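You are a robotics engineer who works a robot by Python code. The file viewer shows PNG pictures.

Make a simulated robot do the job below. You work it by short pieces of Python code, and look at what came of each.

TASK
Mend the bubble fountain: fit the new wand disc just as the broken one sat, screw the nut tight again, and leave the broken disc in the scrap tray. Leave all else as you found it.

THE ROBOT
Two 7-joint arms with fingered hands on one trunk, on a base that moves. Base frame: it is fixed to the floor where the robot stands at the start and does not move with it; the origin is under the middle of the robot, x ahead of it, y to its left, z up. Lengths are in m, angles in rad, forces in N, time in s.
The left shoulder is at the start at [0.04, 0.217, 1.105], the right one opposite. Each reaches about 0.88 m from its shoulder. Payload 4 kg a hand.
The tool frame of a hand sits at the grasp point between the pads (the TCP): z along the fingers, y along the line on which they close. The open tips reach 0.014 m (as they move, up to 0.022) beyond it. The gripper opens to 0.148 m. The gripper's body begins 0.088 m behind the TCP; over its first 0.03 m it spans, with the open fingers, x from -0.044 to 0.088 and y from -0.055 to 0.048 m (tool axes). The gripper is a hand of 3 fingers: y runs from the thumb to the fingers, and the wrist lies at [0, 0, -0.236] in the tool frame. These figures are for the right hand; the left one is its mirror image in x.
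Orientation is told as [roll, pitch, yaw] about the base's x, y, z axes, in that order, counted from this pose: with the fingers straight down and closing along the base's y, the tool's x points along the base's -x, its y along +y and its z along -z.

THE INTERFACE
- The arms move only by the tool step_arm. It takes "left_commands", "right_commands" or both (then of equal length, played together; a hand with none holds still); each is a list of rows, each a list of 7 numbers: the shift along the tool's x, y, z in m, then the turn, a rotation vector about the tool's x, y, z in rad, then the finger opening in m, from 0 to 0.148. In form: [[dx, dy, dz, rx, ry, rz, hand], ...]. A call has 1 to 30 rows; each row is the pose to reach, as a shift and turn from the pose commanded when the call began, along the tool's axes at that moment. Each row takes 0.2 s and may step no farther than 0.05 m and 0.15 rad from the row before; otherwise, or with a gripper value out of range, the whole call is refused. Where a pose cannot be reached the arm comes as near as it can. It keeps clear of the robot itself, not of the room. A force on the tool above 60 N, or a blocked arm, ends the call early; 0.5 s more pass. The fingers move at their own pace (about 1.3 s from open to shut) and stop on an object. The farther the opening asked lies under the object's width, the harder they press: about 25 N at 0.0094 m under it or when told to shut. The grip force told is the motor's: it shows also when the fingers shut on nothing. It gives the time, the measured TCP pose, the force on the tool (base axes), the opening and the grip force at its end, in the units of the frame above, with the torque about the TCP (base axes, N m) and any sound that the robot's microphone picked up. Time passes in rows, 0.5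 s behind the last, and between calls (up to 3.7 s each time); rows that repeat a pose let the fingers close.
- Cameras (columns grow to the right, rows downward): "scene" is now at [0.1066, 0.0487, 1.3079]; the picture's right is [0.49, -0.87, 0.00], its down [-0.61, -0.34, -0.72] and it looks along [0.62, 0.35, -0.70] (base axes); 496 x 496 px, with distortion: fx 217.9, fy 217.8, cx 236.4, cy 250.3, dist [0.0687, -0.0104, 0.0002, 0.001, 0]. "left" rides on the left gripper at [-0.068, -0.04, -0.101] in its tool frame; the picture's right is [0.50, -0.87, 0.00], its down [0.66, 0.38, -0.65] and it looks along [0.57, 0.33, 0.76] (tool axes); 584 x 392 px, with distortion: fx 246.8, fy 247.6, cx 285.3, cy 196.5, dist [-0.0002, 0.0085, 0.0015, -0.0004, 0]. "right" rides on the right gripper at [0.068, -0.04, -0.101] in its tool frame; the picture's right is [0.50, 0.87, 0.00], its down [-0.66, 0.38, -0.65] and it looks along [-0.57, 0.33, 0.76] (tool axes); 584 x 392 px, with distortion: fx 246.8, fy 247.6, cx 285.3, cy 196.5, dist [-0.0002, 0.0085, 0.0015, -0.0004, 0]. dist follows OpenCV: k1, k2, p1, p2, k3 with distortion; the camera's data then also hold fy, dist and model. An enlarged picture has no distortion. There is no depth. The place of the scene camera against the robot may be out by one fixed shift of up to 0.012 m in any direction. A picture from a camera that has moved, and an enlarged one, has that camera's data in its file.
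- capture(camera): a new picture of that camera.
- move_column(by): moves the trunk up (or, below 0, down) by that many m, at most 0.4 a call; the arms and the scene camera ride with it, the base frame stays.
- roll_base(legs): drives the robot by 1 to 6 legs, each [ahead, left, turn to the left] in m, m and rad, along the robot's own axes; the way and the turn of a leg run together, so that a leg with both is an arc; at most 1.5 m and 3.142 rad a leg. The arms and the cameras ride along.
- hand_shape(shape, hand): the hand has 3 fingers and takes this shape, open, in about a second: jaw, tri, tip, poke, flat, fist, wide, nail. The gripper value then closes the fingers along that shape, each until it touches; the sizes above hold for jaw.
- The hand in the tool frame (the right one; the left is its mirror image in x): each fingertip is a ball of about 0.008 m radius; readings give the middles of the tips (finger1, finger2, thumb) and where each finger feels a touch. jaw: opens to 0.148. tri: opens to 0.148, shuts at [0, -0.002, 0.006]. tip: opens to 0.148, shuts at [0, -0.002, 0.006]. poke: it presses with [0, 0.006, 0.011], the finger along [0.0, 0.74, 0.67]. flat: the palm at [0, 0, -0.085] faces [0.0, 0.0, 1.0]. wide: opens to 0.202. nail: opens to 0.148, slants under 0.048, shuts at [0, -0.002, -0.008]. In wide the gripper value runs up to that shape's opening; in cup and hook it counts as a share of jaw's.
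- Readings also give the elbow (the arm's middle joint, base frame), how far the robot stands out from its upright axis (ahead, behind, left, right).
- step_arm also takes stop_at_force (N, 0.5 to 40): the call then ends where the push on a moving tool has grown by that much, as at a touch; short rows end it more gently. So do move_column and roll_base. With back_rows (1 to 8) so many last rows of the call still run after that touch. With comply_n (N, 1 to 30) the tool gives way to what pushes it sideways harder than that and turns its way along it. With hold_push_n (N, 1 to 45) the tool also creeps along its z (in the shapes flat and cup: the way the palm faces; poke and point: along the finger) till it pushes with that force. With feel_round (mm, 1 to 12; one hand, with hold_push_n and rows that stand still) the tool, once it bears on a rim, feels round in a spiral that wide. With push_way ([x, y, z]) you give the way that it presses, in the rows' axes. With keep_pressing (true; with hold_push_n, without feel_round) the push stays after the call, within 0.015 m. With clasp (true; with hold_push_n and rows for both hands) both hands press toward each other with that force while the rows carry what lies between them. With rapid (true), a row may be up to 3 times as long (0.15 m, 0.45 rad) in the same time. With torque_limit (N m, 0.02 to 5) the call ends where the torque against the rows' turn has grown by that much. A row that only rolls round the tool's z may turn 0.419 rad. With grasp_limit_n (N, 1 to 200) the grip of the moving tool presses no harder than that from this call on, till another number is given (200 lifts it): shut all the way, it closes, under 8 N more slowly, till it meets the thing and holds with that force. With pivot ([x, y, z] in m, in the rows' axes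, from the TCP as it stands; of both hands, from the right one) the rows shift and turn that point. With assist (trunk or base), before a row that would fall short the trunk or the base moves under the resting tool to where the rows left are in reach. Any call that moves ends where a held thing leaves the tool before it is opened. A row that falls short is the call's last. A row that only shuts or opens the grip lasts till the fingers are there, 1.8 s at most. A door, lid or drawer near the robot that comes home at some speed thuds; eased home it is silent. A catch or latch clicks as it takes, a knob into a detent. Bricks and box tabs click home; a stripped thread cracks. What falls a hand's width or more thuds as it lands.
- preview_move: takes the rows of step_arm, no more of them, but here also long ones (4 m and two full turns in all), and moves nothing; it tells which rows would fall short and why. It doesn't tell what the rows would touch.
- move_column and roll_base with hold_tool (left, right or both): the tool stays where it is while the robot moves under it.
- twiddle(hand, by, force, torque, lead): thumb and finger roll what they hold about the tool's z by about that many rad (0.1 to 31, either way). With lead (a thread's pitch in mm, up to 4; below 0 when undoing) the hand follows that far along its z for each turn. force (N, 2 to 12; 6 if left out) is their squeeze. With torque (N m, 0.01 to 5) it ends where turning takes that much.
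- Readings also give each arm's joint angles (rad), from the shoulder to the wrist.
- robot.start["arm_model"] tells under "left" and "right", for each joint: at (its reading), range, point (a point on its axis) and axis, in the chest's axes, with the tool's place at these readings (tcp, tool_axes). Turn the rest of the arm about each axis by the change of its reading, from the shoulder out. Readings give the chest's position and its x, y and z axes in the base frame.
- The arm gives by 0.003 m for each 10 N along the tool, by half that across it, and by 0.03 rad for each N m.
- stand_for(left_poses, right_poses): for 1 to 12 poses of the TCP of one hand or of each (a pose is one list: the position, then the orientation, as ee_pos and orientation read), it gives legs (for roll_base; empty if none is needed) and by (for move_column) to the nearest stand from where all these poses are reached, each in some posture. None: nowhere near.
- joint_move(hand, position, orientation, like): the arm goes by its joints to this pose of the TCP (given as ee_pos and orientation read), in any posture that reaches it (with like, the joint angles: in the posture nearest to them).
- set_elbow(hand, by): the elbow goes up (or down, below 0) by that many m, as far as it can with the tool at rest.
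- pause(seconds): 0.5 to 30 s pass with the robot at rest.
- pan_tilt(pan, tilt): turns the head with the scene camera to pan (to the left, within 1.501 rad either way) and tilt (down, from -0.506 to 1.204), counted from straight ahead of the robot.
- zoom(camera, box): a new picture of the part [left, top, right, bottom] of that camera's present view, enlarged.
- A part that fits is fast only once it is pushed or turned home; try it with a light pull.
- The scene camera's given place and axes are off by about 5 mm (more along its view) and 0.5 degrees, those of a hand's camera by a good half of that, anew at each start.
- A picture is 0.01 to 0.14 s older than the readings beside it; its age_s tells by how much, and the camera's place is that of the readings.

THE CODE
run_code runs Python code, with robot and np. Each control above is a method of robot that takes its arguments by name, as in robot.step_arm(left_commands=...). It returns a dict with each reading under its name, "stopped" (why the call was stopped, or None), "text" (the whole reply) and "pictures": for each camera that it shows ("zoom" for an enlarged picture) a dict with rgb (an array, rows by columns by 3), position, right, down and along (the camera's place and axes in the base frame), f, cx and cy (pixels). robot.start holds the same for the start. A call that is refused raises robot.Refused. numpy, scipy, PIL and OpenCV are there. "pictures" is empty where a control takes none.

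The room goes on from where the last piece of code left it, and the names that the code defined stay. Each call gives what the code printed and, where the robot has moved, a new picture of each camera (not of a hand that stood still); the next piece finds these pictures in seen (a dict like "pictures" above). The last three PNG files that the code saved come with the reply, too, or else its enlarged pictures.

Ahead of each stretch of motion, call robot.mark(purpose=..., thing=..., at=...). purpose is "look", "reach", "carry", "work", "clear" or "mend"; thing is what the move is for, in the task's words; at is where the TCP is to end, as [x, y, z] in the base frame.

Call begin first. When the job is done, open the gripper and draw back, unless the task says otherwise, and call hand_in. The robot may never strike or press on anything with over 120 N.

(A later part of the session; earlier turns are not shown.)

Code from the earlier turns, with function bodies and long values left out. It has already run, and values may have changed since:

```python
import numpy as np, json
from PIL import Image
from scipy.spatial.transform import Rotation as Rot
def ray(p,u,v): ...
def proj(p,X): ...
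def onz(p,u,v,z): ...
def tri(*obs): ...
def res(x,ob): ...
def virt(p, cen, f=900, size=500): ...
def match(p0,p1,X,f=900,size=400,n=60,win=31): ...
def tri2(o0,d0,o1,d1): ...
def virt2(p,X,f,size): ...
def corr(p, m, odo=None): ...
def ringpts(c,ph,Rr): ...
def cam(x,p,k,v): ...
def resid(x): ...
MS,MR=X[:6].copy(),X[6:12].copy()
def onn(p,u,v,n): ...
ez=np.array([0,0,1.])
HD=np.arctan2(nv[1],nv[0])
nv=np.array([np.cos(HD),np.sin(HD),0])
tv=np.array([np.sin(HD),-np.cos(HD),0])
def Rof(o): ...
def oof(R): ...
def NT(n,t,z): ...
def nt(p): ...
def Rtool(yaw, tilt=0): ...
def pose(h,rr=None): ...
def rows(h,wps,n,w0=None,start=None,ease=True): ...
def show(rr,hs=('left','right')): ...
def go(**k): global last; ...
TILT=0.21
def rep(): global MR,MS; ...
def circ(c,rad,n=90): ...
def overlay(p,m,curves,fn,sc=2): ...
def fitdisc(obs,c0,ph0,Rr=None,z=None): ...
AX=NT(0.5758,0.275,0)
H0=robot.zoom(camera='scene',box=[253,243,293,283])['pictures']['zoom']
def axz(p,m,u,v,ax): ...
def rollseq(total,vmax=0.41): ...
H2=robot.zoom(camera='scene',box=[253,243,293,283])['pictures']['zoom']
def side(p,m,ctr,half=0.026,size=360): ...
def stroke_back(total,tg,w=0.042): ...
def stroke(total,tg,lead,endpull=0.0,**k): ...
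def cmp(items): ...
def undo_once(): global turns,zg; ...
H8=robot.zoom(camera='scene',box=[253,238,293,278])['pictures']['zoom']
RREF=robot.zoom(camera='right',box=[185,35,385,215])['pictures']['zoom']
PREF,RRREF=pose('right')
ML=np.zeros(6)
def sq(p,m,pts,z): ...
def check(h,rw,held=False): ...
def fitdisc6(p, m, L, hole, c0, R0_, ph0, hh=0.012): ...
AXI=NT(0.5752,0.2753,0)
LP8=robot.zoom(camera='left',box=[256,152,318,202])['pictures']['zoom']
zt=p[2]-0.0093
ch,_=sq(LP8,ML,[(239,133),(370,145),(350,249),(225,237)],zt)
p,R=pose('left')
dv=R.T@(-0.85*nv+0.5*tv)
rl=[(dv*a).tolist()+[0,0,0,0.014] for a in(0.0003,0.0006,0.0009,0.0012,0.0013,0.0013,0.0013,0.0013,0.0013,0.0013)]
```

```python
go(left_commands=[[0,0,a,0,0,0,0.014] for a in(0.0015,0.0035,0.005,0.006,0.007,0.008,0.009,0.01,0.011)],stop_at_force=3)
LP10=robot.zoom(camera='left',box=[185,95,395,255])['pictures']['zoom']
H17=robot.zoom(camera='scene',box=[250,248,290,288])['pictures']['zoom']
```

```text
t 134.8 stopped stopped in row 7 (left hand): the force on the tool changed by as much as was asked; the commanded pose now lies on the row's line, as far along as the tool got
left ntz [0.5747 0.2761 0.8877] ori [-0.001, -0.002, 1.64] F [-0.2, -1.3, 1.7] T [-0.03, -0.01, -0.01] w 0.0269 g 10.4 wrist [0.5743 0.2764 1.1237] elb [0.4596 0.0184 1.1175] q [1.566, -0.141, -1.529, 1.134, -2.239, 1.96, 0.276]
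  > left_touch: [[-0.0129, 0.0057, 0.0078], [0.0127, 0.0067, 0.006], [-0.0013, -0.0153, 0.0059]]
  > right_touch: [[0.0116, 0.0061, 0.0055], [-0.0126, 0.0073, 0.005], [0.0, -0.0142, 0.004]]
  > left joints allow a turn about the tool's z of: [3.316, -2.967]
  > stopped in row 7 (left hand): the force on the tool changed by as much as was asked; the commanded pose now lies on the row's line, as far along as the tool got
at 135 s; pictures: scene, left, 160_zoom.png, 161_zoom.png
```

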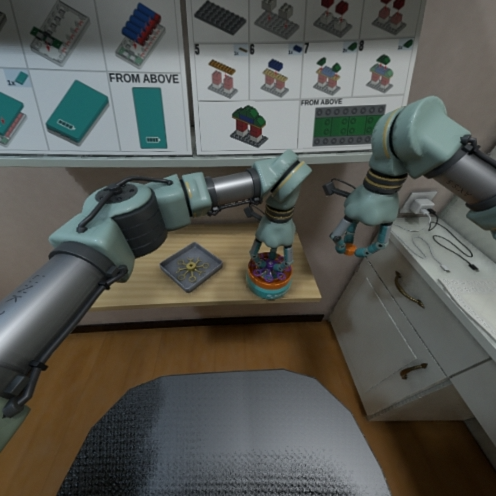

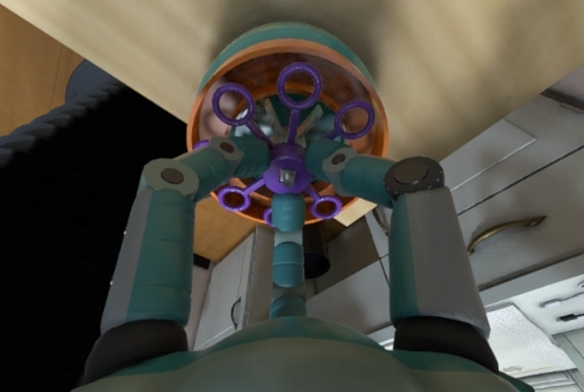

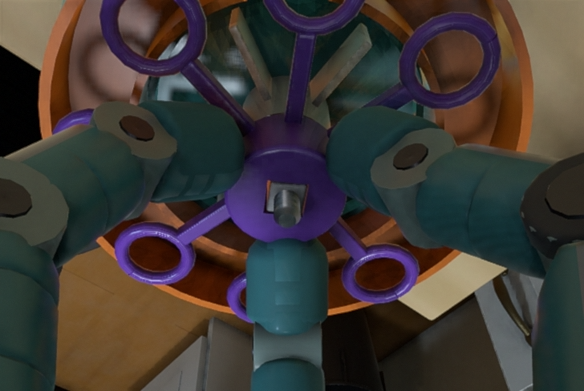

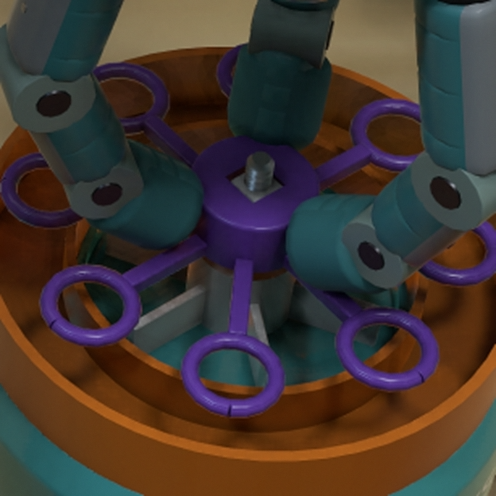

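```python
p,R=pose('left');LB=NT(0.46,-0.08,0.96)
robot.mark(purpose='clear',thing='new wand disc',at=LB.tolist())
go(left_commands=[[0,0,0,0,0,0,0.042]])
rl=rows('left',[(p+0.032*ez,R,0.045),(NT(0.55,0.19,0.95),R,0.06),(LB,R,0.1)],13,w0=0.042)
rr0=rows('right',[(NT(0.568,0.33,0.952),RRREF,0.016),(PREF+0.018*ez,RRREF,0.016),(PREF+0.002*ez,RRREF,0.016)],11,w0=0.016)
n0=6
rr_=[[0,0,0,0,0,0,0.016]]*n0+rr0
rl+=[rl[-1]]*(len(rr_)-len(rl))
robot.mark(purpose='carry',thing='nut, onto the stud (the left hand draws back)',at=PREF.tolist())
go(left_commands=rl,right_commands=rr_)
RB1=robot.zoom(camera='right',box=[185,35,385,215])['pictures']['zoom']
H18=robot.zoom(camera='scene',box=[250,238,295,283])['pictures']['zoom']
```

```text
t 136.5 stopped None
left ntz [0.5753 0.276  0.8866] ori [-0.001, -0.002, 1.64] F [-0.9, -1.5, -0.3] T [0.01, 0.01, 0.01] w 0.0385 g 0.1 wrist [0.575  0.2764 1.1226] elb [0.4605 0.0147 1.1177] q [1.566, -0.138, -1.529, 1.141, -2.241, 1.96, 0.279]
  > left_mean force: [-0.07, -0.29, 1.36]
  > left_touch: [[-0.011, 0.0065, 0.0028], [0.0119, 0.0068, 0.0026], [0.0002, -0.0144, 0.0046]]
  > right_mean force: [0.08, 0.16, -0.06]
  > right_touch: [[0.012, 0.0068, 0.005], [-0.0144, 0.006, 0.0047], [-0.0005, -0.0147, 0.0057]]
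  > left joints allow a turn about the tool's z of: [3.316, -2.967]
t 141.6 stopped None
left ntz [ 0.4591 -0.0808  0.9609] ori [-0.003, -0.002, 1.64] F [-0.4, 1.1, 0.5] T [0.02, -0.02, -0.02] w 0.099 g 0.1 wrist [ 0.4582 -0.0806  1.1969] elb [ 0.3466 -0.3331  1.1561] q [1.681, 0.911, -1.428, 2.183, -2.122, 2.128, 0.197]
right ntz [0.5764 0.2761 0.9185] ori [0.003, -0.013, -2.495] F [-0.3, -0.1, 0.3] T [0.01, 0.03, 0.0] w 0.0288 g 14.7 wrist [0.5793 0.2747 1.1545] elb [0.4407 0.5022 1.0572] q [1.342, 0.436, -1.1, 1.669, 2.435, -2.574, -2.738]
  > right_touch: [[0.0119, 0.0074, 0.0052], [-0.0135, 0.0054, 0.005], [-0.0002, -0.0154, 0.0049]]
  > left joints allow a turn about the tool's z of: [3.316, -3.316]
  > right joints allow a turn about the tool's z of: [6.283, -0.349]
at 142 s; pictures: scene, right, left, 165_zoom.png, 166_zoom.png
```

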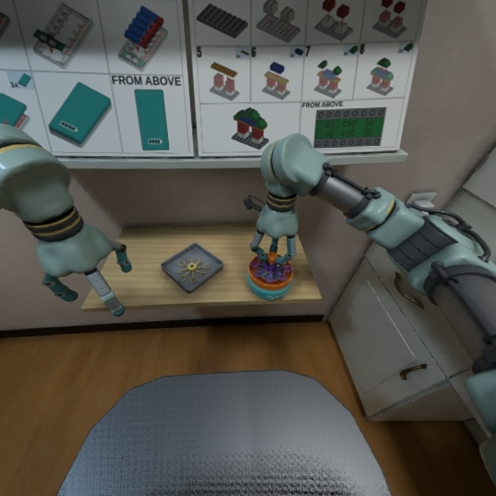

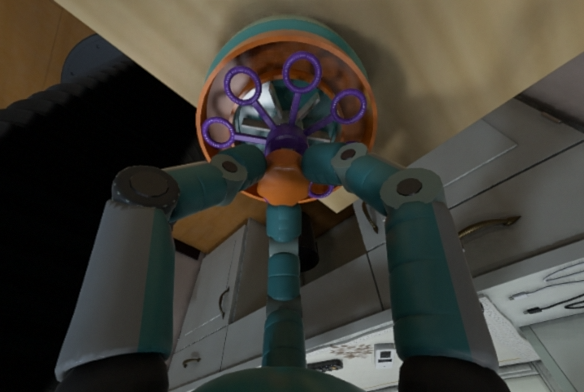

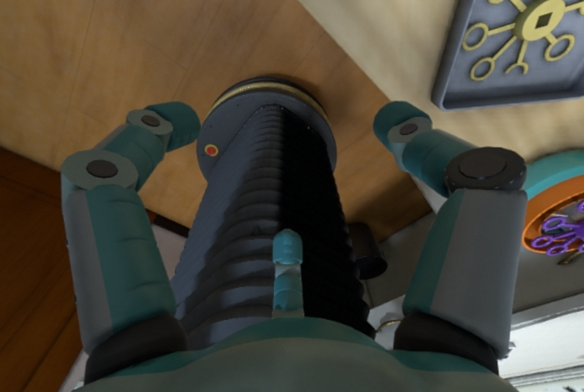

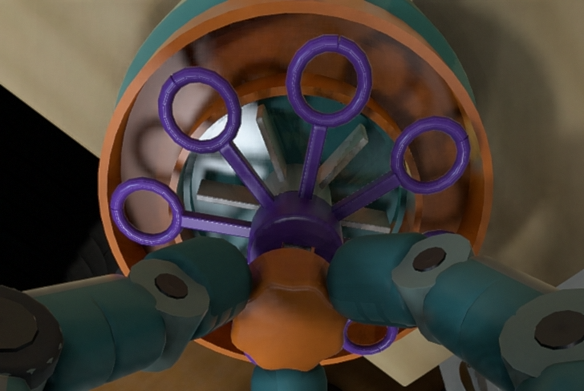

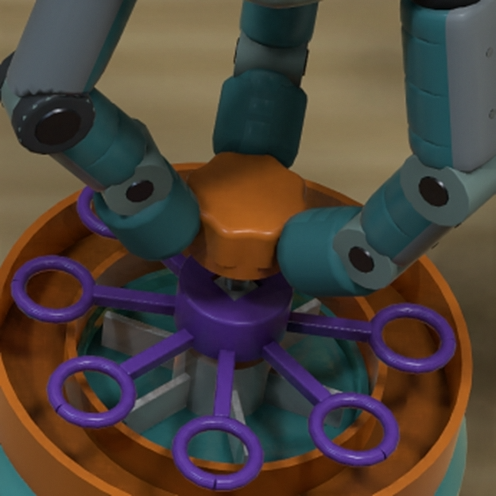

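```python
a_=fitdisc([(RREF,MR,[(329,85),(145,217)])],AX+0.8745*ez,3.34,z=0.8745)
b_=fitdisc([(RB1,MR,[(329,81),(146,212)])],AX+0.8745*ez,3.34,z=0.8745)
c_=fitdisc([(H18,MS,[(52,288),(91,391),(217,453),(353,428),(413,338)]),(RB1,MR,[(329,81),(146,212),(199,110),(430,155)])],AX+0.8745*ez,3.34)
d_=fitdisc([(H8,MS,[(75,380),(222,449),(446,319)]),(RREF,MR,[(329,85),(145,217)])],AX+0.8745*ez,3.34)
print(nt(PREF))
```

```text
disc [0.574  0.278  0.8745] phase 3.3437 res [-1.7  1.   2.  -1.9]
disc [0.5747 0.279  0.8745] phase 3.3387 res [-1.1  0.7  1.3 -1.2]
disc [0.5752 0.2782 0.8763] phase 3.3311 res [ 6.4  0.3  5.9  0.6  6.3  0.6  6.8  1.4  6.   0.8  0.3 -1.5 -3.7 -2.5
 -3.  -2.8  1.9  1.7]
disc [0.5746 0.2773 0.8771] phase 3.3367 res [ 5.   0.3  5.1  0.4  4.9  0.4  0.9 -1.  -3.5 -1.7]
[0.5759 0.2751 0.9154]
at 142 s; pictures: none, as the robot has not moved
```

```python
Ye=fitdisc([(H18,MS,[(52,288),(91,391),(217,453),(353,428),(413,338)])],AX+0.8745*ez,3.34,z=0.8745)
print('nut top',nt(axz(H18,MS,246,194,Ye)))
robot.mark(purpose='carry',thing='nut, onto the stud',at=NT(0.5762,0.2757,0.909).tolist())
go(right_commands=[[0,0,a,0,0,0,0.016] for a in(0.002,0.004,0.0055,0.0065,0.0075,0.0085,0.0095,0.0105,0.0115,0.0125,0.0135)],stop_at_force=2.5)
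H19=robot.zoom(camera='scene',box=[250,243,290,283])['pictures']['zoom']
```

```text
disc [0.5774 0.275  0.8745] phase 3.3353 res [ 0.5  0.  -0.1  0.1  0.  -0.3  0.2  0.4 -0.7 -0.1]
nut top [0.5777 0.274  0.9166]
t 143.6 stopped stopped in row 7 (right hand): the force on the tool changed by as much as was asked; the commanded pose now lies on the row's line, as far along as the tool got
right ntz [0.5762 0.2773 0.9083] ori [0.003, -0.013, -2.495] F [0.1, -1.4, -1.0] T [-0.03, -0.03, -0.02] w 0.0288 g 15.2 wrist [0.579  0.2759 1.1443] elb [0.4399 0.4992 1.0518] q [1.319, 0.435, -1.091, 1.669, 2.41, -2.573, -2.749]
  > right_touch: [[0.0118, 0.0067, 0.0056], [-0.0141, 0.0069, 0.0059], [0.0002, -0.0134, 0.0052]]
  > right joints allow a turn about the tool's z of: [6.283, -0.349]
  > stopped in row 7 (right hand): the force on the tool changed by as much as was asked; the commanded pose now lies on the row's line, as far along as the tool got
at 144 s; pictures: scene, right, 169_zoom.png
```

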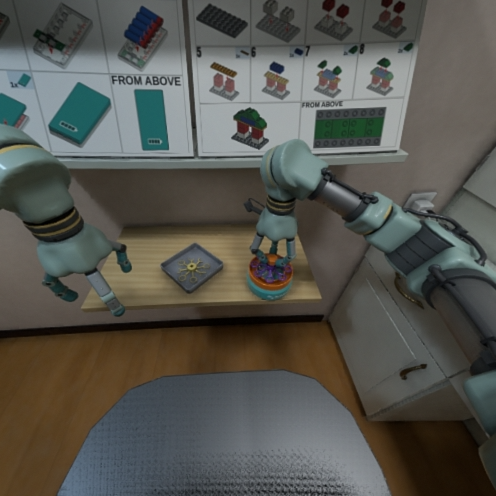

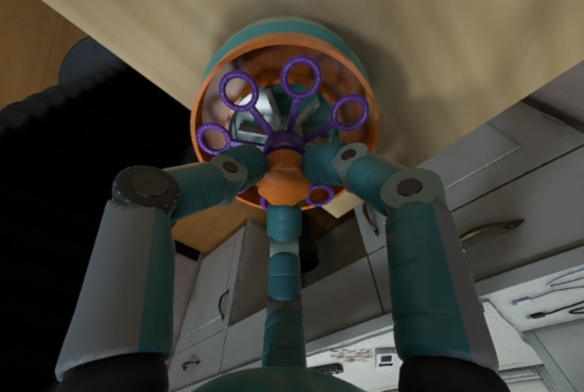

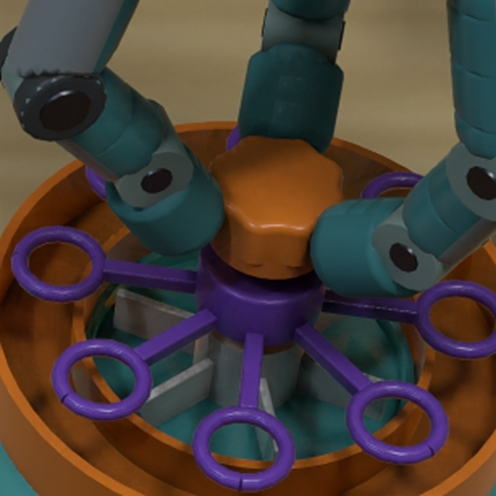

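```python
robot.mark(purpose='work',thing='nut',at=NT(0.5762,0.276,0.9075).tolist())
seq=rollseq(5.9,0.38)
go(right_commands=[[0,0,0,0,0,0,0.016]]+[[0,0,0,0,0,float(a),0.016] for a in seq],hold_push_n=4,torque_limit=0.18)
H20=robot.zoom(camera='scene',box=[250,243,290,283])['pictures']['zoom']
```

```text
t 148.3 stopped None
right ntz [0.5769 0.2764 0.907 ] ori [0.002, -0.009, -2.116] F [2.8, -0.3, 2.1] T [0.02, -0.02, 0.02] w 0.0285 g 15.3 wrist [0.5784 0.2748 1.143 ] elb [0.4159 0.4639 1.2851] q [2.11, 0.316, -2.361, 1.674, 2.436, -1.175, 2.278]
  > right_touch: [[0.0123, 0.0071, 0.005], [-0.0142, 0.0057, 0.0049], [-0.0004, -0.014, 0.0051]]
  > right joints allow a turn about the tool's z of: [0.873, -6.283]
at 148 s; pictures: scene, right, 172_zoom.png
```

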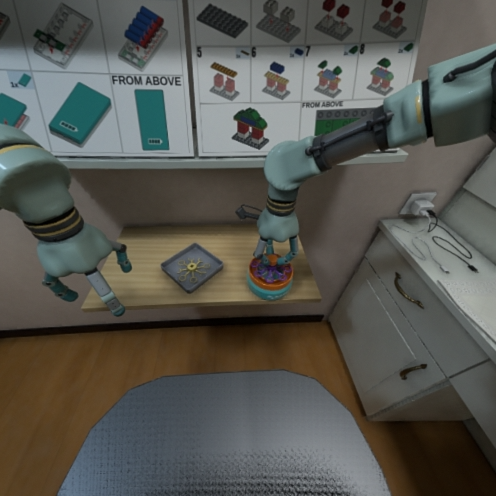

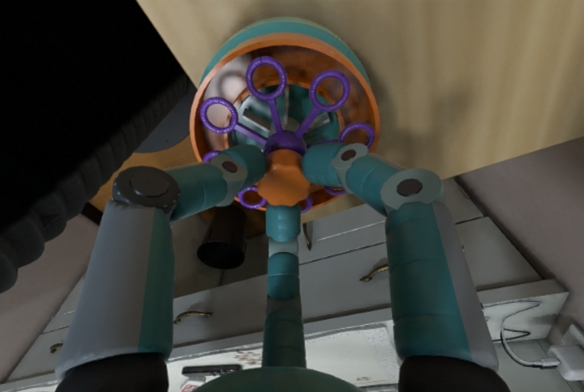

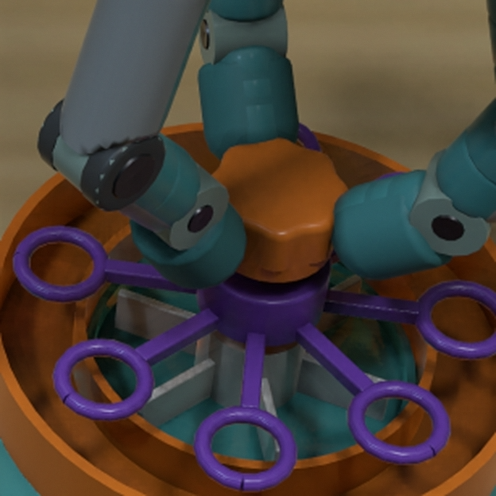

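```python
robot.mark(purpose='work',thing='nut',at=NT(0.5765,0.276,0.908).tolist())
go(right_commands=[[0,0,-0.001,0,0,0,0.016],[0,0,-0.002,0,0,0,0.016],[0,0,-0.002,0,0,0,0.016],[0,0,-0.002,0,0,0,0.016]])
H21=robot.zoom(camera='scene',box=[250,243,290,283])['pictures']['zoom']
```

```text
t 149.2 stopped None
right ntz [0.577  0.2763 0.9074] ori [0.003, -0.012, -2.112] F [1.1, -0.4, -0.6] T [0.02, 0.01, 0.04] w 0.0287 g 14.8 wrist [0.5789 0.2741 1.1434] elb [0.419  0.4682 1.2756] q [2.084, 0.337, -2.313, 1.672, 2.41, -1.222, 2.314]
  > left_mean force: [0.31, 0.11, 0.27]
  > right_mean force: [1.43, -0.95, -0.23]
  > right_touch: [[0.0106, 0.0068, 0.0045], [-0.0143, 0.0061, 0.0053], [0.0004, -0.0136, 0.0057]]
  > right joints allow a turn about the tool's z of: [0.873, -6.283]
at 149 s; pictures: scene, 175_zoom.png
```

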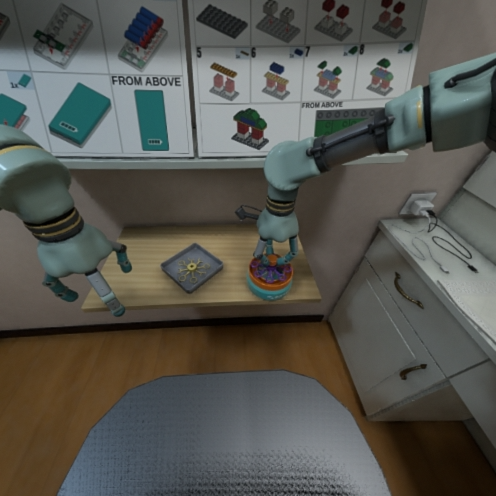

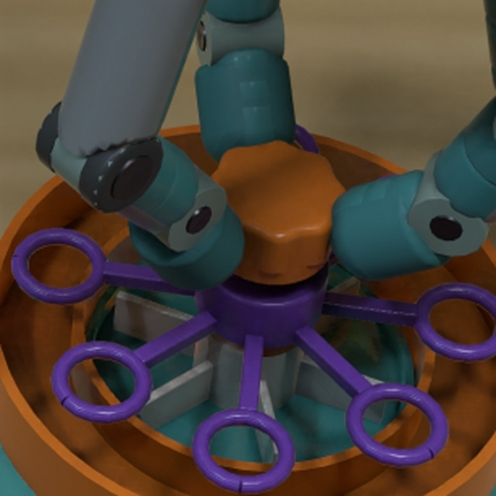

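```python
go(right_commands=[[0,0,-0.001,0,0,0,0.016],[0,0,-0.002,0,0,0,0.016],[0,0,-0.002,0,0,0,0.016],[0,0,-0.002,0,0,0,0.016]])
H22=robot.zoom(camera='scene',box=[250,243,290,283])['pictures']['zoom']
```

```text
t 150.1 stopped None
right ntz [0.576  0.2756 0.9086] ori [0.003, -0.01, -2.112] F [1.4, 0.0, -3.3] T [0.03, -0.04, 0.01] w 0.0287 g 14.9 wrist [0.5775 0.2736 1.1446] elb [0.423  0.4788 1.2682] q [2.056, 0.361, -2.257, 1.676, 2.381, -1.274, 2.36]
  > left_mean force: [0.33, -0.19, 0.01]
  > right_mean force: [1.48, -0.54, -3.09]
  > right_touch: [[0.0121, 0.0075, 0.0042], [-0.014, 0.0056, 0.0047], [-0.0002, -0.0135, 0.0047]]
  > right joints allow a turn about the tool's z of: [0.873, -6.283]
at 150 s; pictures: scene, 178_zoom.png
```

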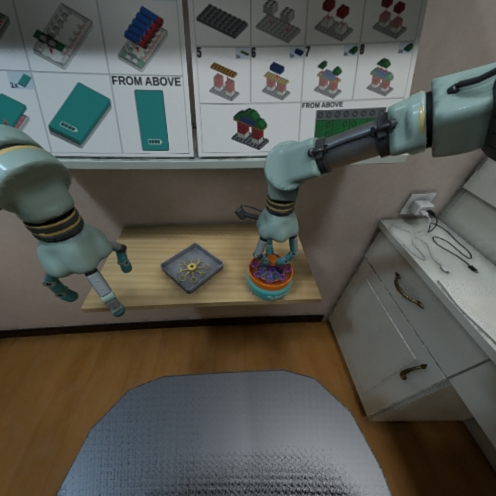

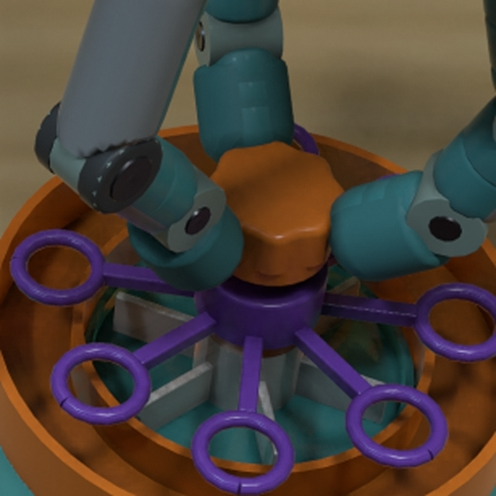

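```python
def screw_once(zg,total=5.9,push=5,tl=0.18,back=-5.9):
    tg=NT(0.5765,0.2755,zg)
    robot.mark(purpose='work',thing='nut',at=tg.tolist())
    stroke_back(back,tg)
    p,R=pose('right');d=(R.T@(tg-p)*0.6).tolist()
    go(right_commands=[d+[0,0,0,0.016]])
    seq=rollseq(total,0.38)
    return go(right_commands=[[0,0,0,0,0,float(a),0.016] for a in seq],hold_push_n=push,torque_limit=tl)
rr=screw_once(0.9065)
H23=robot.zoom(camera='scene',box=[250,243,290,283])['pictures']['zoom']
if rr['stopped'] is None:
    rr=screw_once(0.9057)
    H24=robot.zoom(camera='scene',box=[250,243,290,283])['pictures']['zoom']
```

```text
t 155.2 stopped None
right ntz [0.5757 0.2769 0.9075] ori [0.009, -0.011, -2.493] F [0.0, -0.2, 0.8] T [-0.01, 0.02, -0.01] w 0.0434 g 0.1 wrist [0.5778 0.2742 1.1435] elb [0.4385 0.497  1.0477] q [1.321, 0.435, -1.094, 1.669, 2.409, -2.574, -2.751]
  > right joints allow a turn about the tool's z of: [6.283, -0.349]
t 156.1 stopped None
right ntz [0.5761 0.2752 0.9054] ori [0.009, -0.013, -2.493] F [-0.2, -1.6, -0.8] T [0.0, 0.0, 0.02] w 0.0277 g 10.4 wrist [0.5786 0.2724 1.1414] elb [0.4409 0.4964 1.0469] q [1.319, 0.433, -1.094, 1.667, 2.407, -2.574, -2.752]
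  > right_touch: [[0.0127, 0.007, 0.0049], [-0.014, 0.0087, 0.0065], [-0.0002, -0.0148, 0.005]]
  > right joints allow a turn about the tool's z of: [6.283, -0.349]
t 160.6 stopped None
right ntz [0.5763 0.2753 0.9043] ori [0.002, -0.009, -2.11] F [1.7, -1.6, 4.0] T [0.0, 0.04, 0.02] w 0.0285 g 15.2 wrist [0.5778 0.2737 1.1403] elb [0.4217 0.461  1.2768] q [2.1, 0.318, -2.351, 1.669, 2.428, -1.18, 2.279]
  > right_touch: [[0.0113, 0.0072, 0.0045], [-0.0153, 0.007, 0.0046], [0.0005, -0.0157, 0.005]]
  > right joints allow a turn about the tool's z of: [0.873, -6.283]
t 166.1 stopped None
right ntz [0.5767 0.2751 0.904 ] ori [0.006, -0.01, -2.495] F [0.0, 0.4, -0.1] T [0.01, -0.01, -0.02] w 0.0419 g 0.0 wrist [0.5786 0.2732 1.14  ] elb [0.4367 0.4956 1.0476] q [1.314, 0.433, -1.096, 1.667, 2.393, -2.564, -2.758]
  > right joints allow a turn about the tool's z of: [6.283, -0.349]
t 167.0 stopped None
right ntz [0.5767 0.2754 0.9028] ori [0.006, -0.012, -2.495] F [-1.3, -0.7, -1.0] T [0.0, -0.02, 0.02] w 0.0305 g 10.1 wrist [0.5792 0.2734 1.1388] elb [0.4367 0.4956 1.0476] q [1.314, 0.435, -1.098, 1.667, 2.395, -2.564, -2.758]
  > right_touch: [[0.0119, 0.006, 0.0052], [-0.0143, 0.0075, 0.0062], [0.0003, -0.0152, 0.0049]]
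  > right joints allow a turn about the tool's z of: [6.283, -0.349]
t 171.5 stopped None
right ntz [0.5776 0.2763 0.9023] ori [-0.001, -0.01, -2.109] F [-1.9, -0.9, 4.8] T [0.0, 0.03, 0.04] w 0.0276 g 15.5 wrist [0.5797 0.2752 1.1383] elb [0.421  0.4648 1.2781] q [2.091, 0.319, -2.347, 1.665, 2.423, -1.187, 2.278]
  > right_touch: [[0.0111, 0.006, 0.0056], [-0.0151, 0.0053, 0.0055], [0.0001, -0.0148, 0.0053]]
  > right joints allow a turn about the tool's z of: [0.873, -6.283]
at 172 s; pictures: scene, right, 183_zoom.png, 187_zoom.png
```

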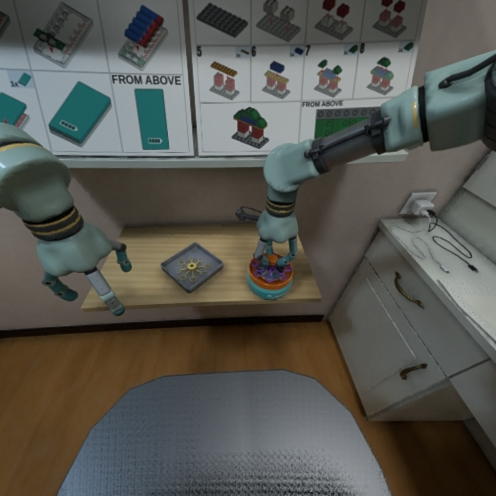

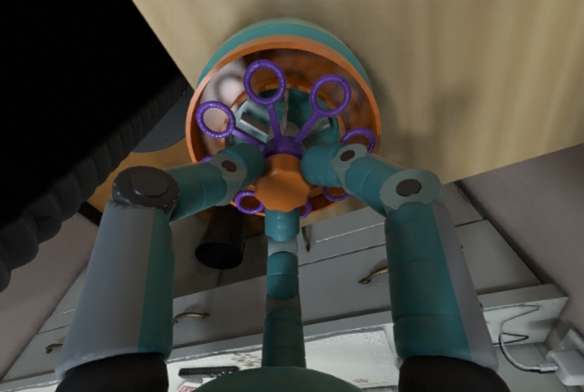

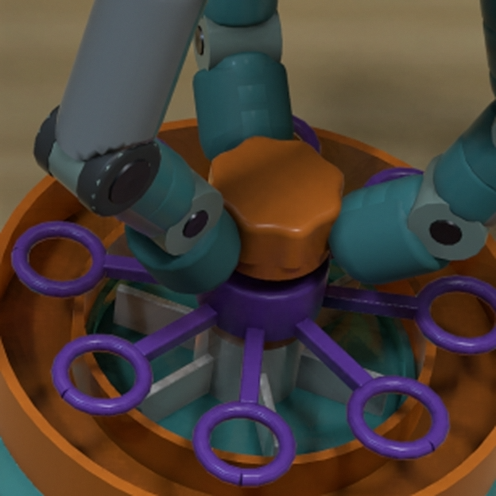

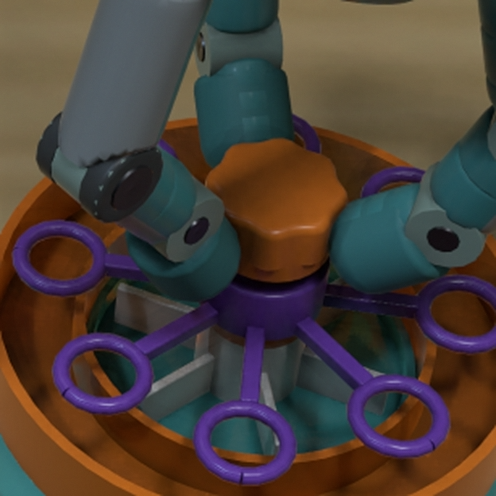

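```python
tg=NT(0.5768,0.2755,0.9045)
robot.mark(purpose='work',thing='nut',at=tg.tolist())
stroke_back(-5.9,tg)
H25=robot.zoom(camera='scene',box=[250,243,290,283])['pictures']['zoom']
p,R=pose('right');d=(R.T@(tg-p)*0.6).tolist()
go(right_commands=[d+[0,0,0,0.016]],grasp_limit_n=25)
seq=rollseq(5.9,0.23);print(len(seq))
go(right_commands=[[0,0,0,0,0,0,0.016]]*2+[[0,0,0,0,0,float(a),0.016] for a in seq],hold_push_n=12,torque_limit=0.12)
H26=robot.zoom(camera='scene',box=[250,243,290,283])['pictures']['zoom']
```

```text
t 177.5 stopped None
right ntz [0.5765 0.2751 0.9006] ori [0.008, -0.01, -2.493] F [0.0, -0.2, -0.2] T [0.01, 0.01, -0.02] w 0.0425 g 0.0 wrist [0.5784 0.2728 1.1366] elb [0.4369 0.4985 1.0439] q [1.311, 0.435, -1.1, 1.672, 2.384, -2.555, -2.765]
  > right joints allow a turn about the tool's z of: [6.283, -0.349]
t 179.2 stopped None
right ntz [0.5763 0.2747 0.903 ] ori [0.008, -0.012, -2.495] F [0.5, -0.3, -3.0] T [0.01, 0.01, 0.01] w 0.0273 g 25.2 wrist [0.5786 0.2722 1.139 ] elb [0.439  0.4987 1.0466] q [1.316, 0.433, -1.103, 1.67, 2.388, -2.553, -2.763]
  > right_touch: [[0.0116, 0.0067, 0.0042], [-0.0133, 0.0082, 0.0057], [-0.0003, -0.0154, 0.0053]]
  > right joints allow a turn about the tool's z of: [6.283, -0.349]
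28
t 185.8 stopped None
right ntz [0.5774 0.2724 0.8996] ori [0.005, -0.008, -2.109] F [0.7, -1.7, 12.0] T [-0.05, 0.03, 0.02] w 0.0294 g 25.1 wrist [0.5783 0.2703 1.1356] elb [0.4213 0.4645 1.2717] q [2.073, 0.325, -2.325, 1.665, 2.4, -1.197, 2.302]
  > right_touch: [[0.0111, 0.0073, 0.0035], [-0.0142, 0.0083, 0.0049], [0.0001, -0.015, 0.0049]]
  > right joints allow a turn about the tool's z of: [0.873, -6.283]
at 186 s; pictures: scene, 190_zoom.png, 193_zoom.png
```

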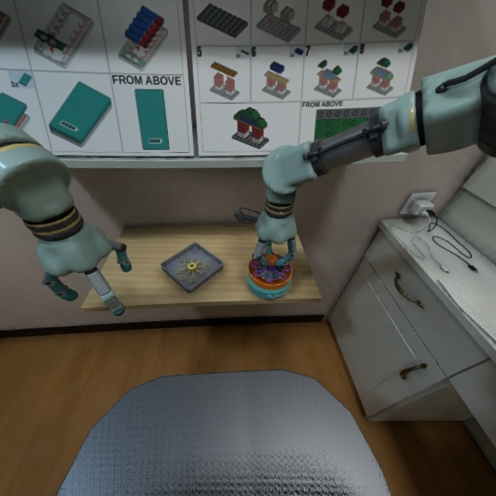

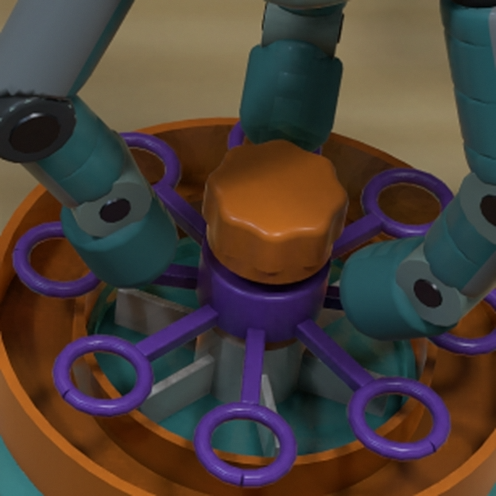

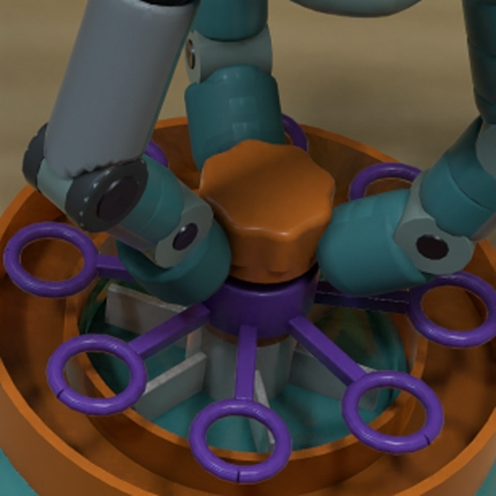

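```python
Yf=fitdisc([(H26,MS,[(51,258),(96,374),(240,441),(393,412),(456,310)])],AX+0.8745*ez,3.34,z=0.8745)
Yg=fitdisc([(H25,MS,[(59,258),(103,374),(246,443),(398,416)])],AX+0.8745*ez,3.34,z=0.8745)
robot.mark(purpose='work',thing='nut',at=NT(0.5768,0.2735,0.9035).tolist())
go(right_commands=[[0,0,-0.004,0,0,0,0.016],[0,0,-0.0075,0,0,0,0.016],[0,0,-0.008,0,0,0,0.042]])
tg=NT(0.5768,0.2733,0.9035)
p,R=pose('right');d=R.T@(tg-p)
go(right_commands=[d.tolist()+[0,0,float(a),0.042] for a in rollseq(-5.9)])
H27=robot.zoom(camera='scene',box=[250,243,290,283])['pictures']['zoom']
RB2=robot.zoom(camera='right',box=[185,35,385,235])['pictures']['zoom']
```

```text
disc [0.5776 0.2733 0.8745] phase 3.3516 res [ 0.5  0.2  0.2 -0.1 -0.1 -0.1 -0.3  0.2 -0.3 -0.2]
disc [0.5775 0.2749 0.8745] phase 3.3403 res [ 0.2  0.2 -0.2  0.1 -0.3 -0.1  0.2 -0.1]
t 188.5 stopped None
right ntz [0.5768 0.2741 0.899 ] ori [0.001, -0.012, -2.11] F [0.4, 0.2, -0.4] T [0.02, -0.01, 0.02] w 0.0427 g 0.0 wrist [0.5789 0.2723 1.135 ] elb [0.4255 0.4765 1.2592] q [2.035, 0.361, -2.25, 1.67, 2.363, -1.274, 2.368]
  > right joints allow a turn about the tool's z of: [0.873, -6.283]
t 192.4 stopped None
right ntz [0.5767 0.2745 0.9043] ori [0.005, -0.017, -2.494] F [0.1, 0.9, -0.2] T [-0.01, 0.02, -0.01] w 0.0427 g 0.1 wrist [0.5804 0.2724 1.1403] elb [0.4402 0.4977 1.0417] q [1.3, 0.426, -1.077, 1.667, 2.414, -2.599, -2.73]
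  > right joints allow a turn about the tool's z of: [6.283, -0.349]
at 192 s; pictures: scene, right, 197_zoom.png, 198_zoom.png
```

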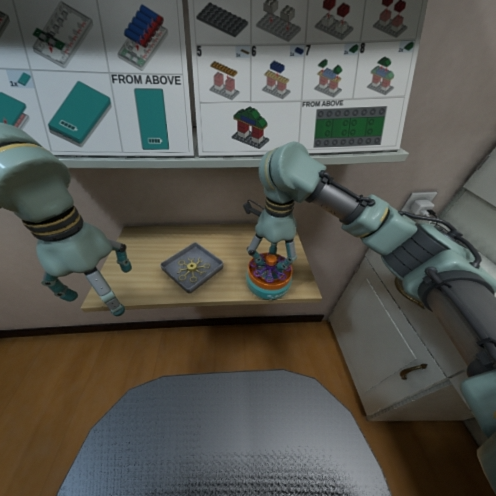

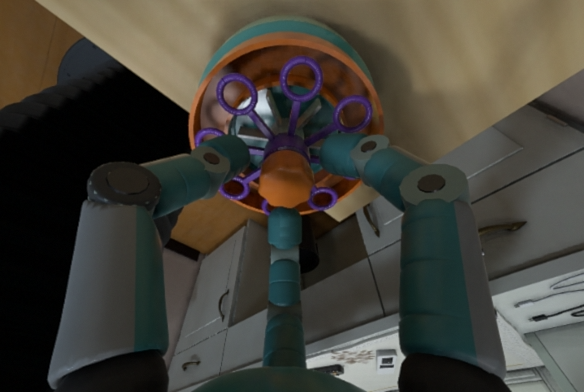

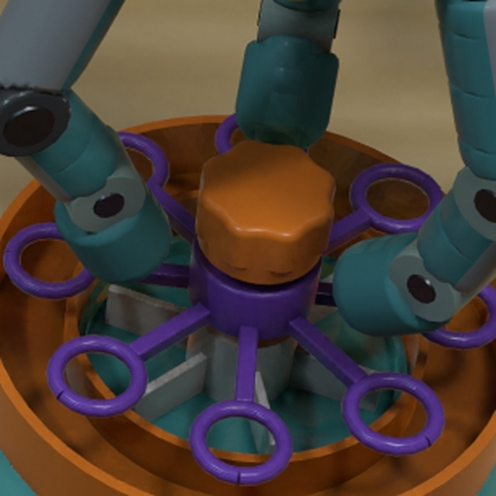

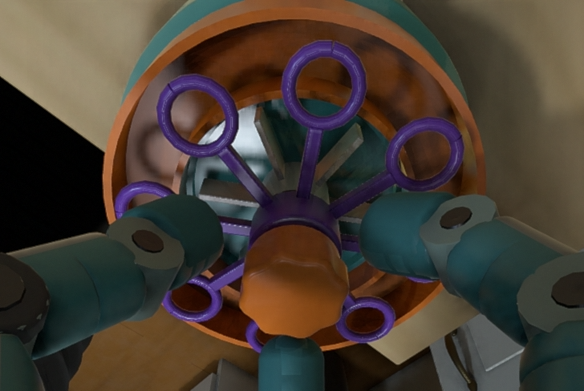

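```python
c27=fitdisc([(H27,MS,[(97,375),(241,442),(394,414)])],AX+0.8745*ez,3.34,z=0.8745)
cmp([(H0,NT(0.5767,0.2741,0.8745)),(H2,NT(0.5768,0.2741,0.8745)),(H25,Yg[:3]),(H27,c27[:3])])
robot.mark(purpose='work',thing='nut',at=NT(0.5768,0.2735,0.902).tolist())
p,R=pose('right');d=(R.T@(NT(0.5768,0.2735,0.9035)-p)*0.7).tolist()
go(right_commands=[d+[0,0,0,0.016]],grasp_limit_n=30)
seq=np.r_[0.05,0.15,0.15+0.14*np.arange(1,26)]
go(right_commands=[[0,0,0,0,0,0,0.016]]*3+[[0,0,0,0,0,float(a),0.016] for a in seq],hold_push_n=15,torque_limit=0.12)
H28=robot.zoom(camera='scene',box=[250,243,290,283])['pictures']['zoom']
Image.fromarray(H28['rgb']).save('h28.png')
```

```text
disc [0.5777 0.2735 0.8745] phase 3.3512 res [ 0.2 -0.  -0.   0.1 -0.1 -0. ]
t 194.2 stopped None
right ntz [0.5762 0.274  0.9017] ori [0.007, -0.015, -2.494] F [1.1, -1.4, 0.4] T [-0.04, 0.01, -0.04] w 0.0285 g 25.0 wrist [0.5793 0.2716 1.1377] elb [0.4357 0.4943 1.0422] q [1.3, 0.424, -1.077, 1.665, 2.41, -2.599, -2.73]
  > right_touch: [[0.0134, 0.0063, 0.0048], [-0.0128, 0.0073, 0.0058], [-0.0014, -0.0137, 0.0049]]
  > right joints allow a turn about the tool's z of: [6.283, -0.349]
t 198.2 stopped stopped in row 16 (right hand): the torque grew by the amount asked; the commanded pose is now the measured one
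right ntz [0.5782 0.2735 0.9005] ori [0.005, 0.005, 2.201] F [-0.8, -1.3, 2.9] T [-0.01, 0.01, 0.06] w 0.0297 g 25.1 wrist [0.5791 0.2721 1.1365] elb [0.4392 0.5134 1.1048] q [1.506, 0.49, -1.408, 1.672, 2.253, -2.121, -1.442]
  > right_touch: [[0.0128, 0.0083, 0.005], [-0.0131, 0.0078, 0.005], [0.0005, -0.0144, 0.004]]
  > right joints allow a turn about the tool's z of: [5.236, -1.92]
  > stopped in row 16 (right hand): the torque grew by the amount asked; the commanded pose is now the measured one
at 198 s; pictures: scene, right, cmp.png, h28.png
```

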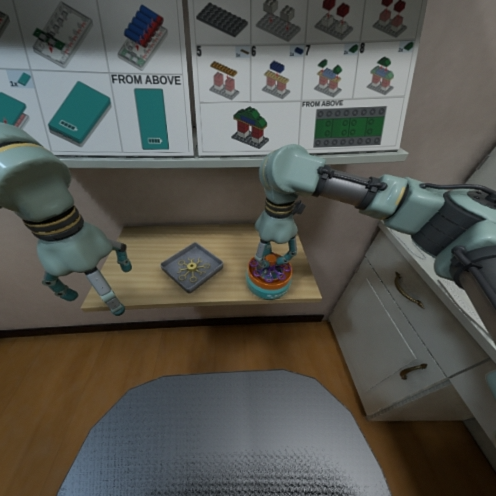

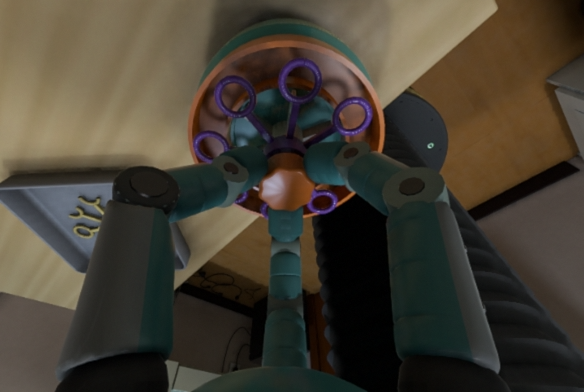

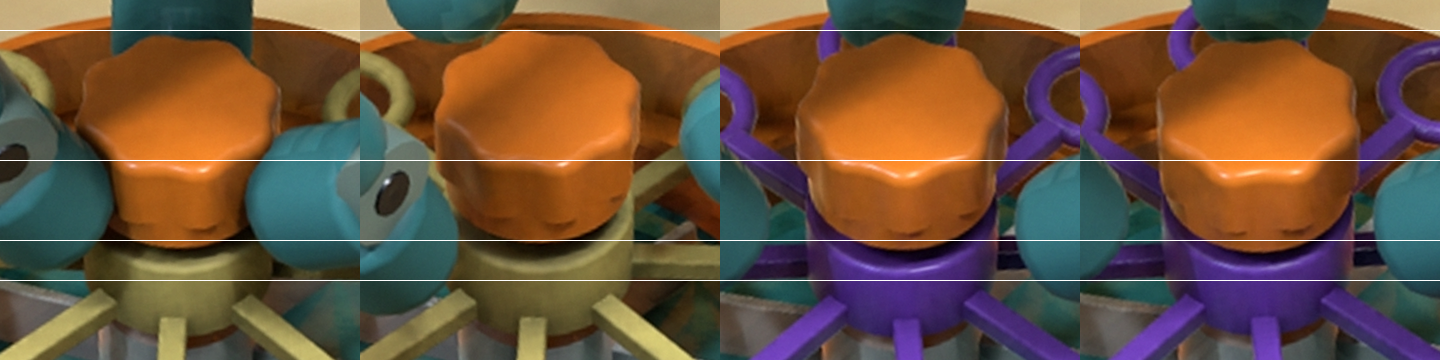

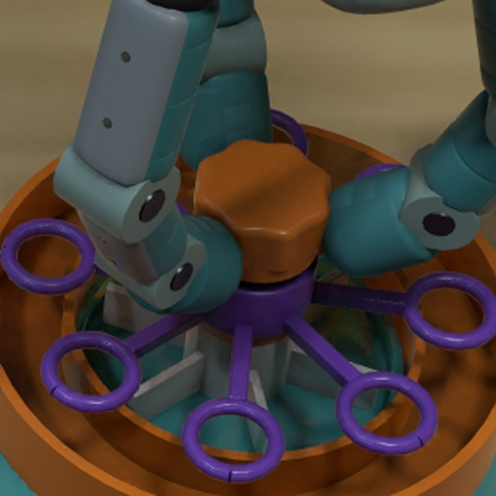

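```python
robot.mark(purpose='work',thing='nut',at=NT(0.5775,0.2735,0.9).tolist())
seq=0.03*np.arange(1,15)
go(right_commands=[[0,0,0,0,0,0,0.016]]*4+[[0,0,0,0,0,float(a),0.016] for a in seq],hold_push_n=15,torque_limit=0.2)
H29=robot.zoom(camera='scene',box=[250,243,290,283])['pictures']['zoom']
```

```text
t 203.1 stopped None
right ntz [0.5767 0.2741 0.9003] ori [-0.002, 0.003, 1.796] F [-0.7, -4.9, 15.2] T [0.02, 0.05, 0.22] w 0.0298 g 24.8 wrist [0.5763 0.2733 1.1363] elb [0.4397 0.5146 1.1162] q [1.553, 0.497, -1.487, 1.667, 2.234, -2.025, -1.093]
  > right_touch: [[0.0128, 0.0075, 0.005], [-0.0134, 0.0071, 0.0058], [0.0005, -0.014, 0.0038]]
  > right joints allow a turn about the tool's z of: [4.712, -2.443]
at 203 s; pictures: scene, right, 205_zoom.png
```

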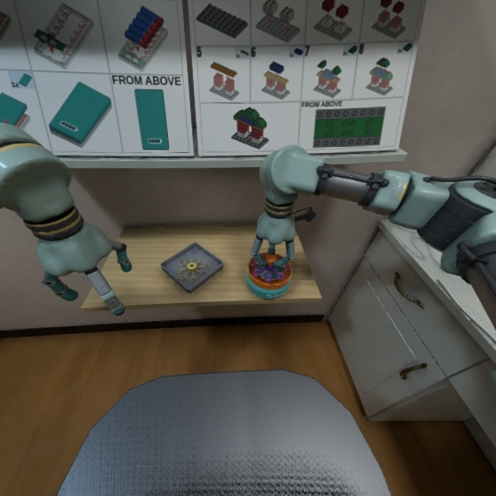

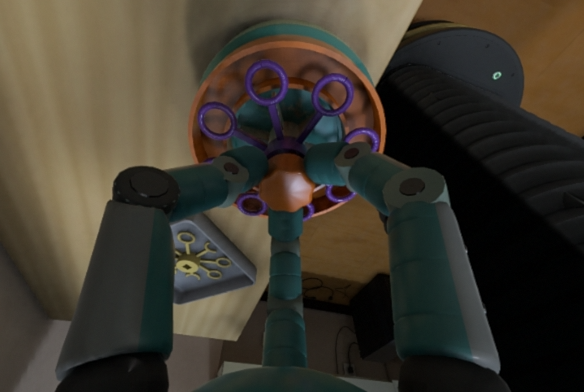

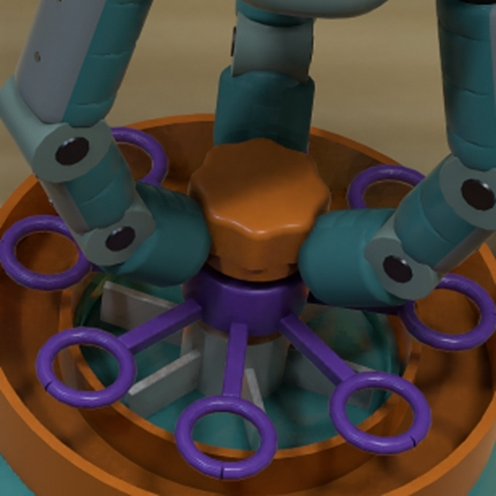

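```python
robot.mark(purpose='reach',thing='bubble fountain, to put it back',at=NT(0.5765,0.273,0.9025).tolist())
go(right_commands=[[0,0,-0.005,0,0,0,0.016],[0,0,-0.01,0,0,0,0.016],[0,0,-0.011,0,0,0,0.042]])
H30=robot.zoom(camera='scene',box=[250,243,290,283])['pictures']['zoom']
SN10=robot.zoom(camera='scene',box=[230,225,320,315])['pictures']['zoom']
```

```text
t 204.7 stopped None
right ntz [0.5767 0.2731 0.903 ] ori [0.004, 0.006, 1.786] F [0.1, -0.3, 0.8] T [0.01, 0.01, -0.02] w 0.0413 g 0.0 wrist [0.5779 0.2719 1.139 ] elb [0.4372 0.5179 1.1208] q [1.567, 0.497, -1.494, 1.67, 2.248, -2.026, -1.079]
  > right joints allow a turn about the tool's z of: [4.712, -2.443]
at 205 s; pictures: scene, right, 208_zoom.png, 209_zoom.png
```

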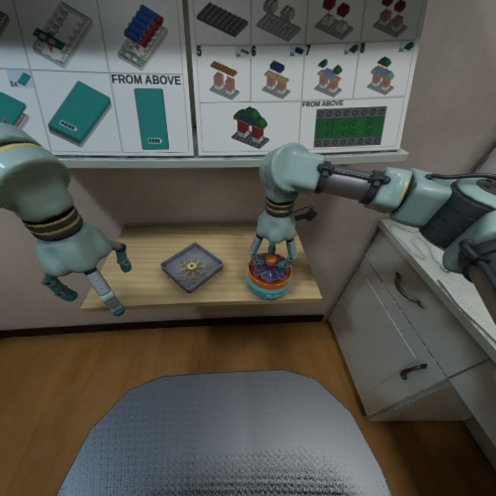

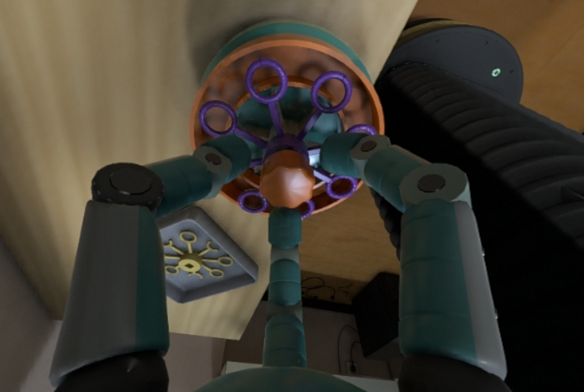

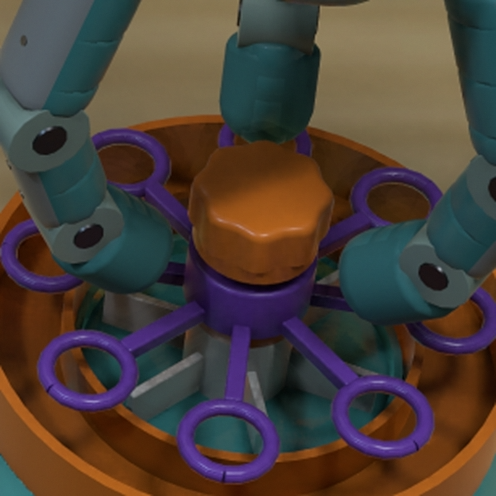

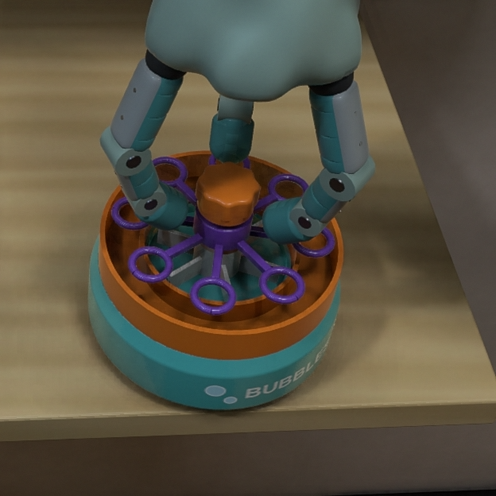

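```python
Yn=fitdisc([(H30,MS,[(87,371),(228,440),(382,414),(393,201),(122,161)])],AX+0.8745*ez,3.34,z=0.8745)
dph=Yn[3]-2.787;print('turn back',dph)
p,R=pose('right');psi=oof(R)[2]-HD
Rend=Rtool(psi-dph,TILT);Rst=Rot.from_euler('z',dph).as_matrix()@Rend
cN=NT(0.5768,0.273,0.8968);ps=cN-0.006*Rst[:,2]
rw=rows('right',[(ps,Rst,0.042)],4,w0=0.042);rw.append(rw[-1][:6]+[0.018]);rw.append(rw[-1])
go(right_commands=rw,grasp_limit_n=22)
RB3=robot.zoom(camera='right',box=[185,35,385,235])['pictures']['zoom']
```

```text
disc [0.5783 0.2719 0.8745] phase 3.3287 res [-0.1 -0.3  0.  -0.2  0.   0.   0.7 -0.1 -0.7  0.6]
turn back 0.5416633340500341
t 207.7 stopped None
right ntz [0.5767 0.2752 0.902 ] ori [-0.152, -0.139, 1.795] F [0.5, -0.1, 1.1] T [-0.02, 0.04, 0.04] w 0.0263 g 21.9 wrist [0.5352 0.2997 1.133 ] elb [0.4228 0.5528 1.0929] q [1.477, 0.609, -1.391, 1.887, 2.0, -1.892, -1.063]
  > left_mean force: [-0.15, 0.04, -0.15]
  > right_mean force: [-0.46, 0.5, -0.09]
  > right_touch: [[0.0127, 0.0082, 0.0046], [-0.0129, 0.0079, 0.0046], [-0.0005, -0.0142, 0.0038]]
  > right joints allow a turn about the tool's z of: [4.538, -2.443]
at 208 s; pictures: scene, right, 212_zoom.png
```

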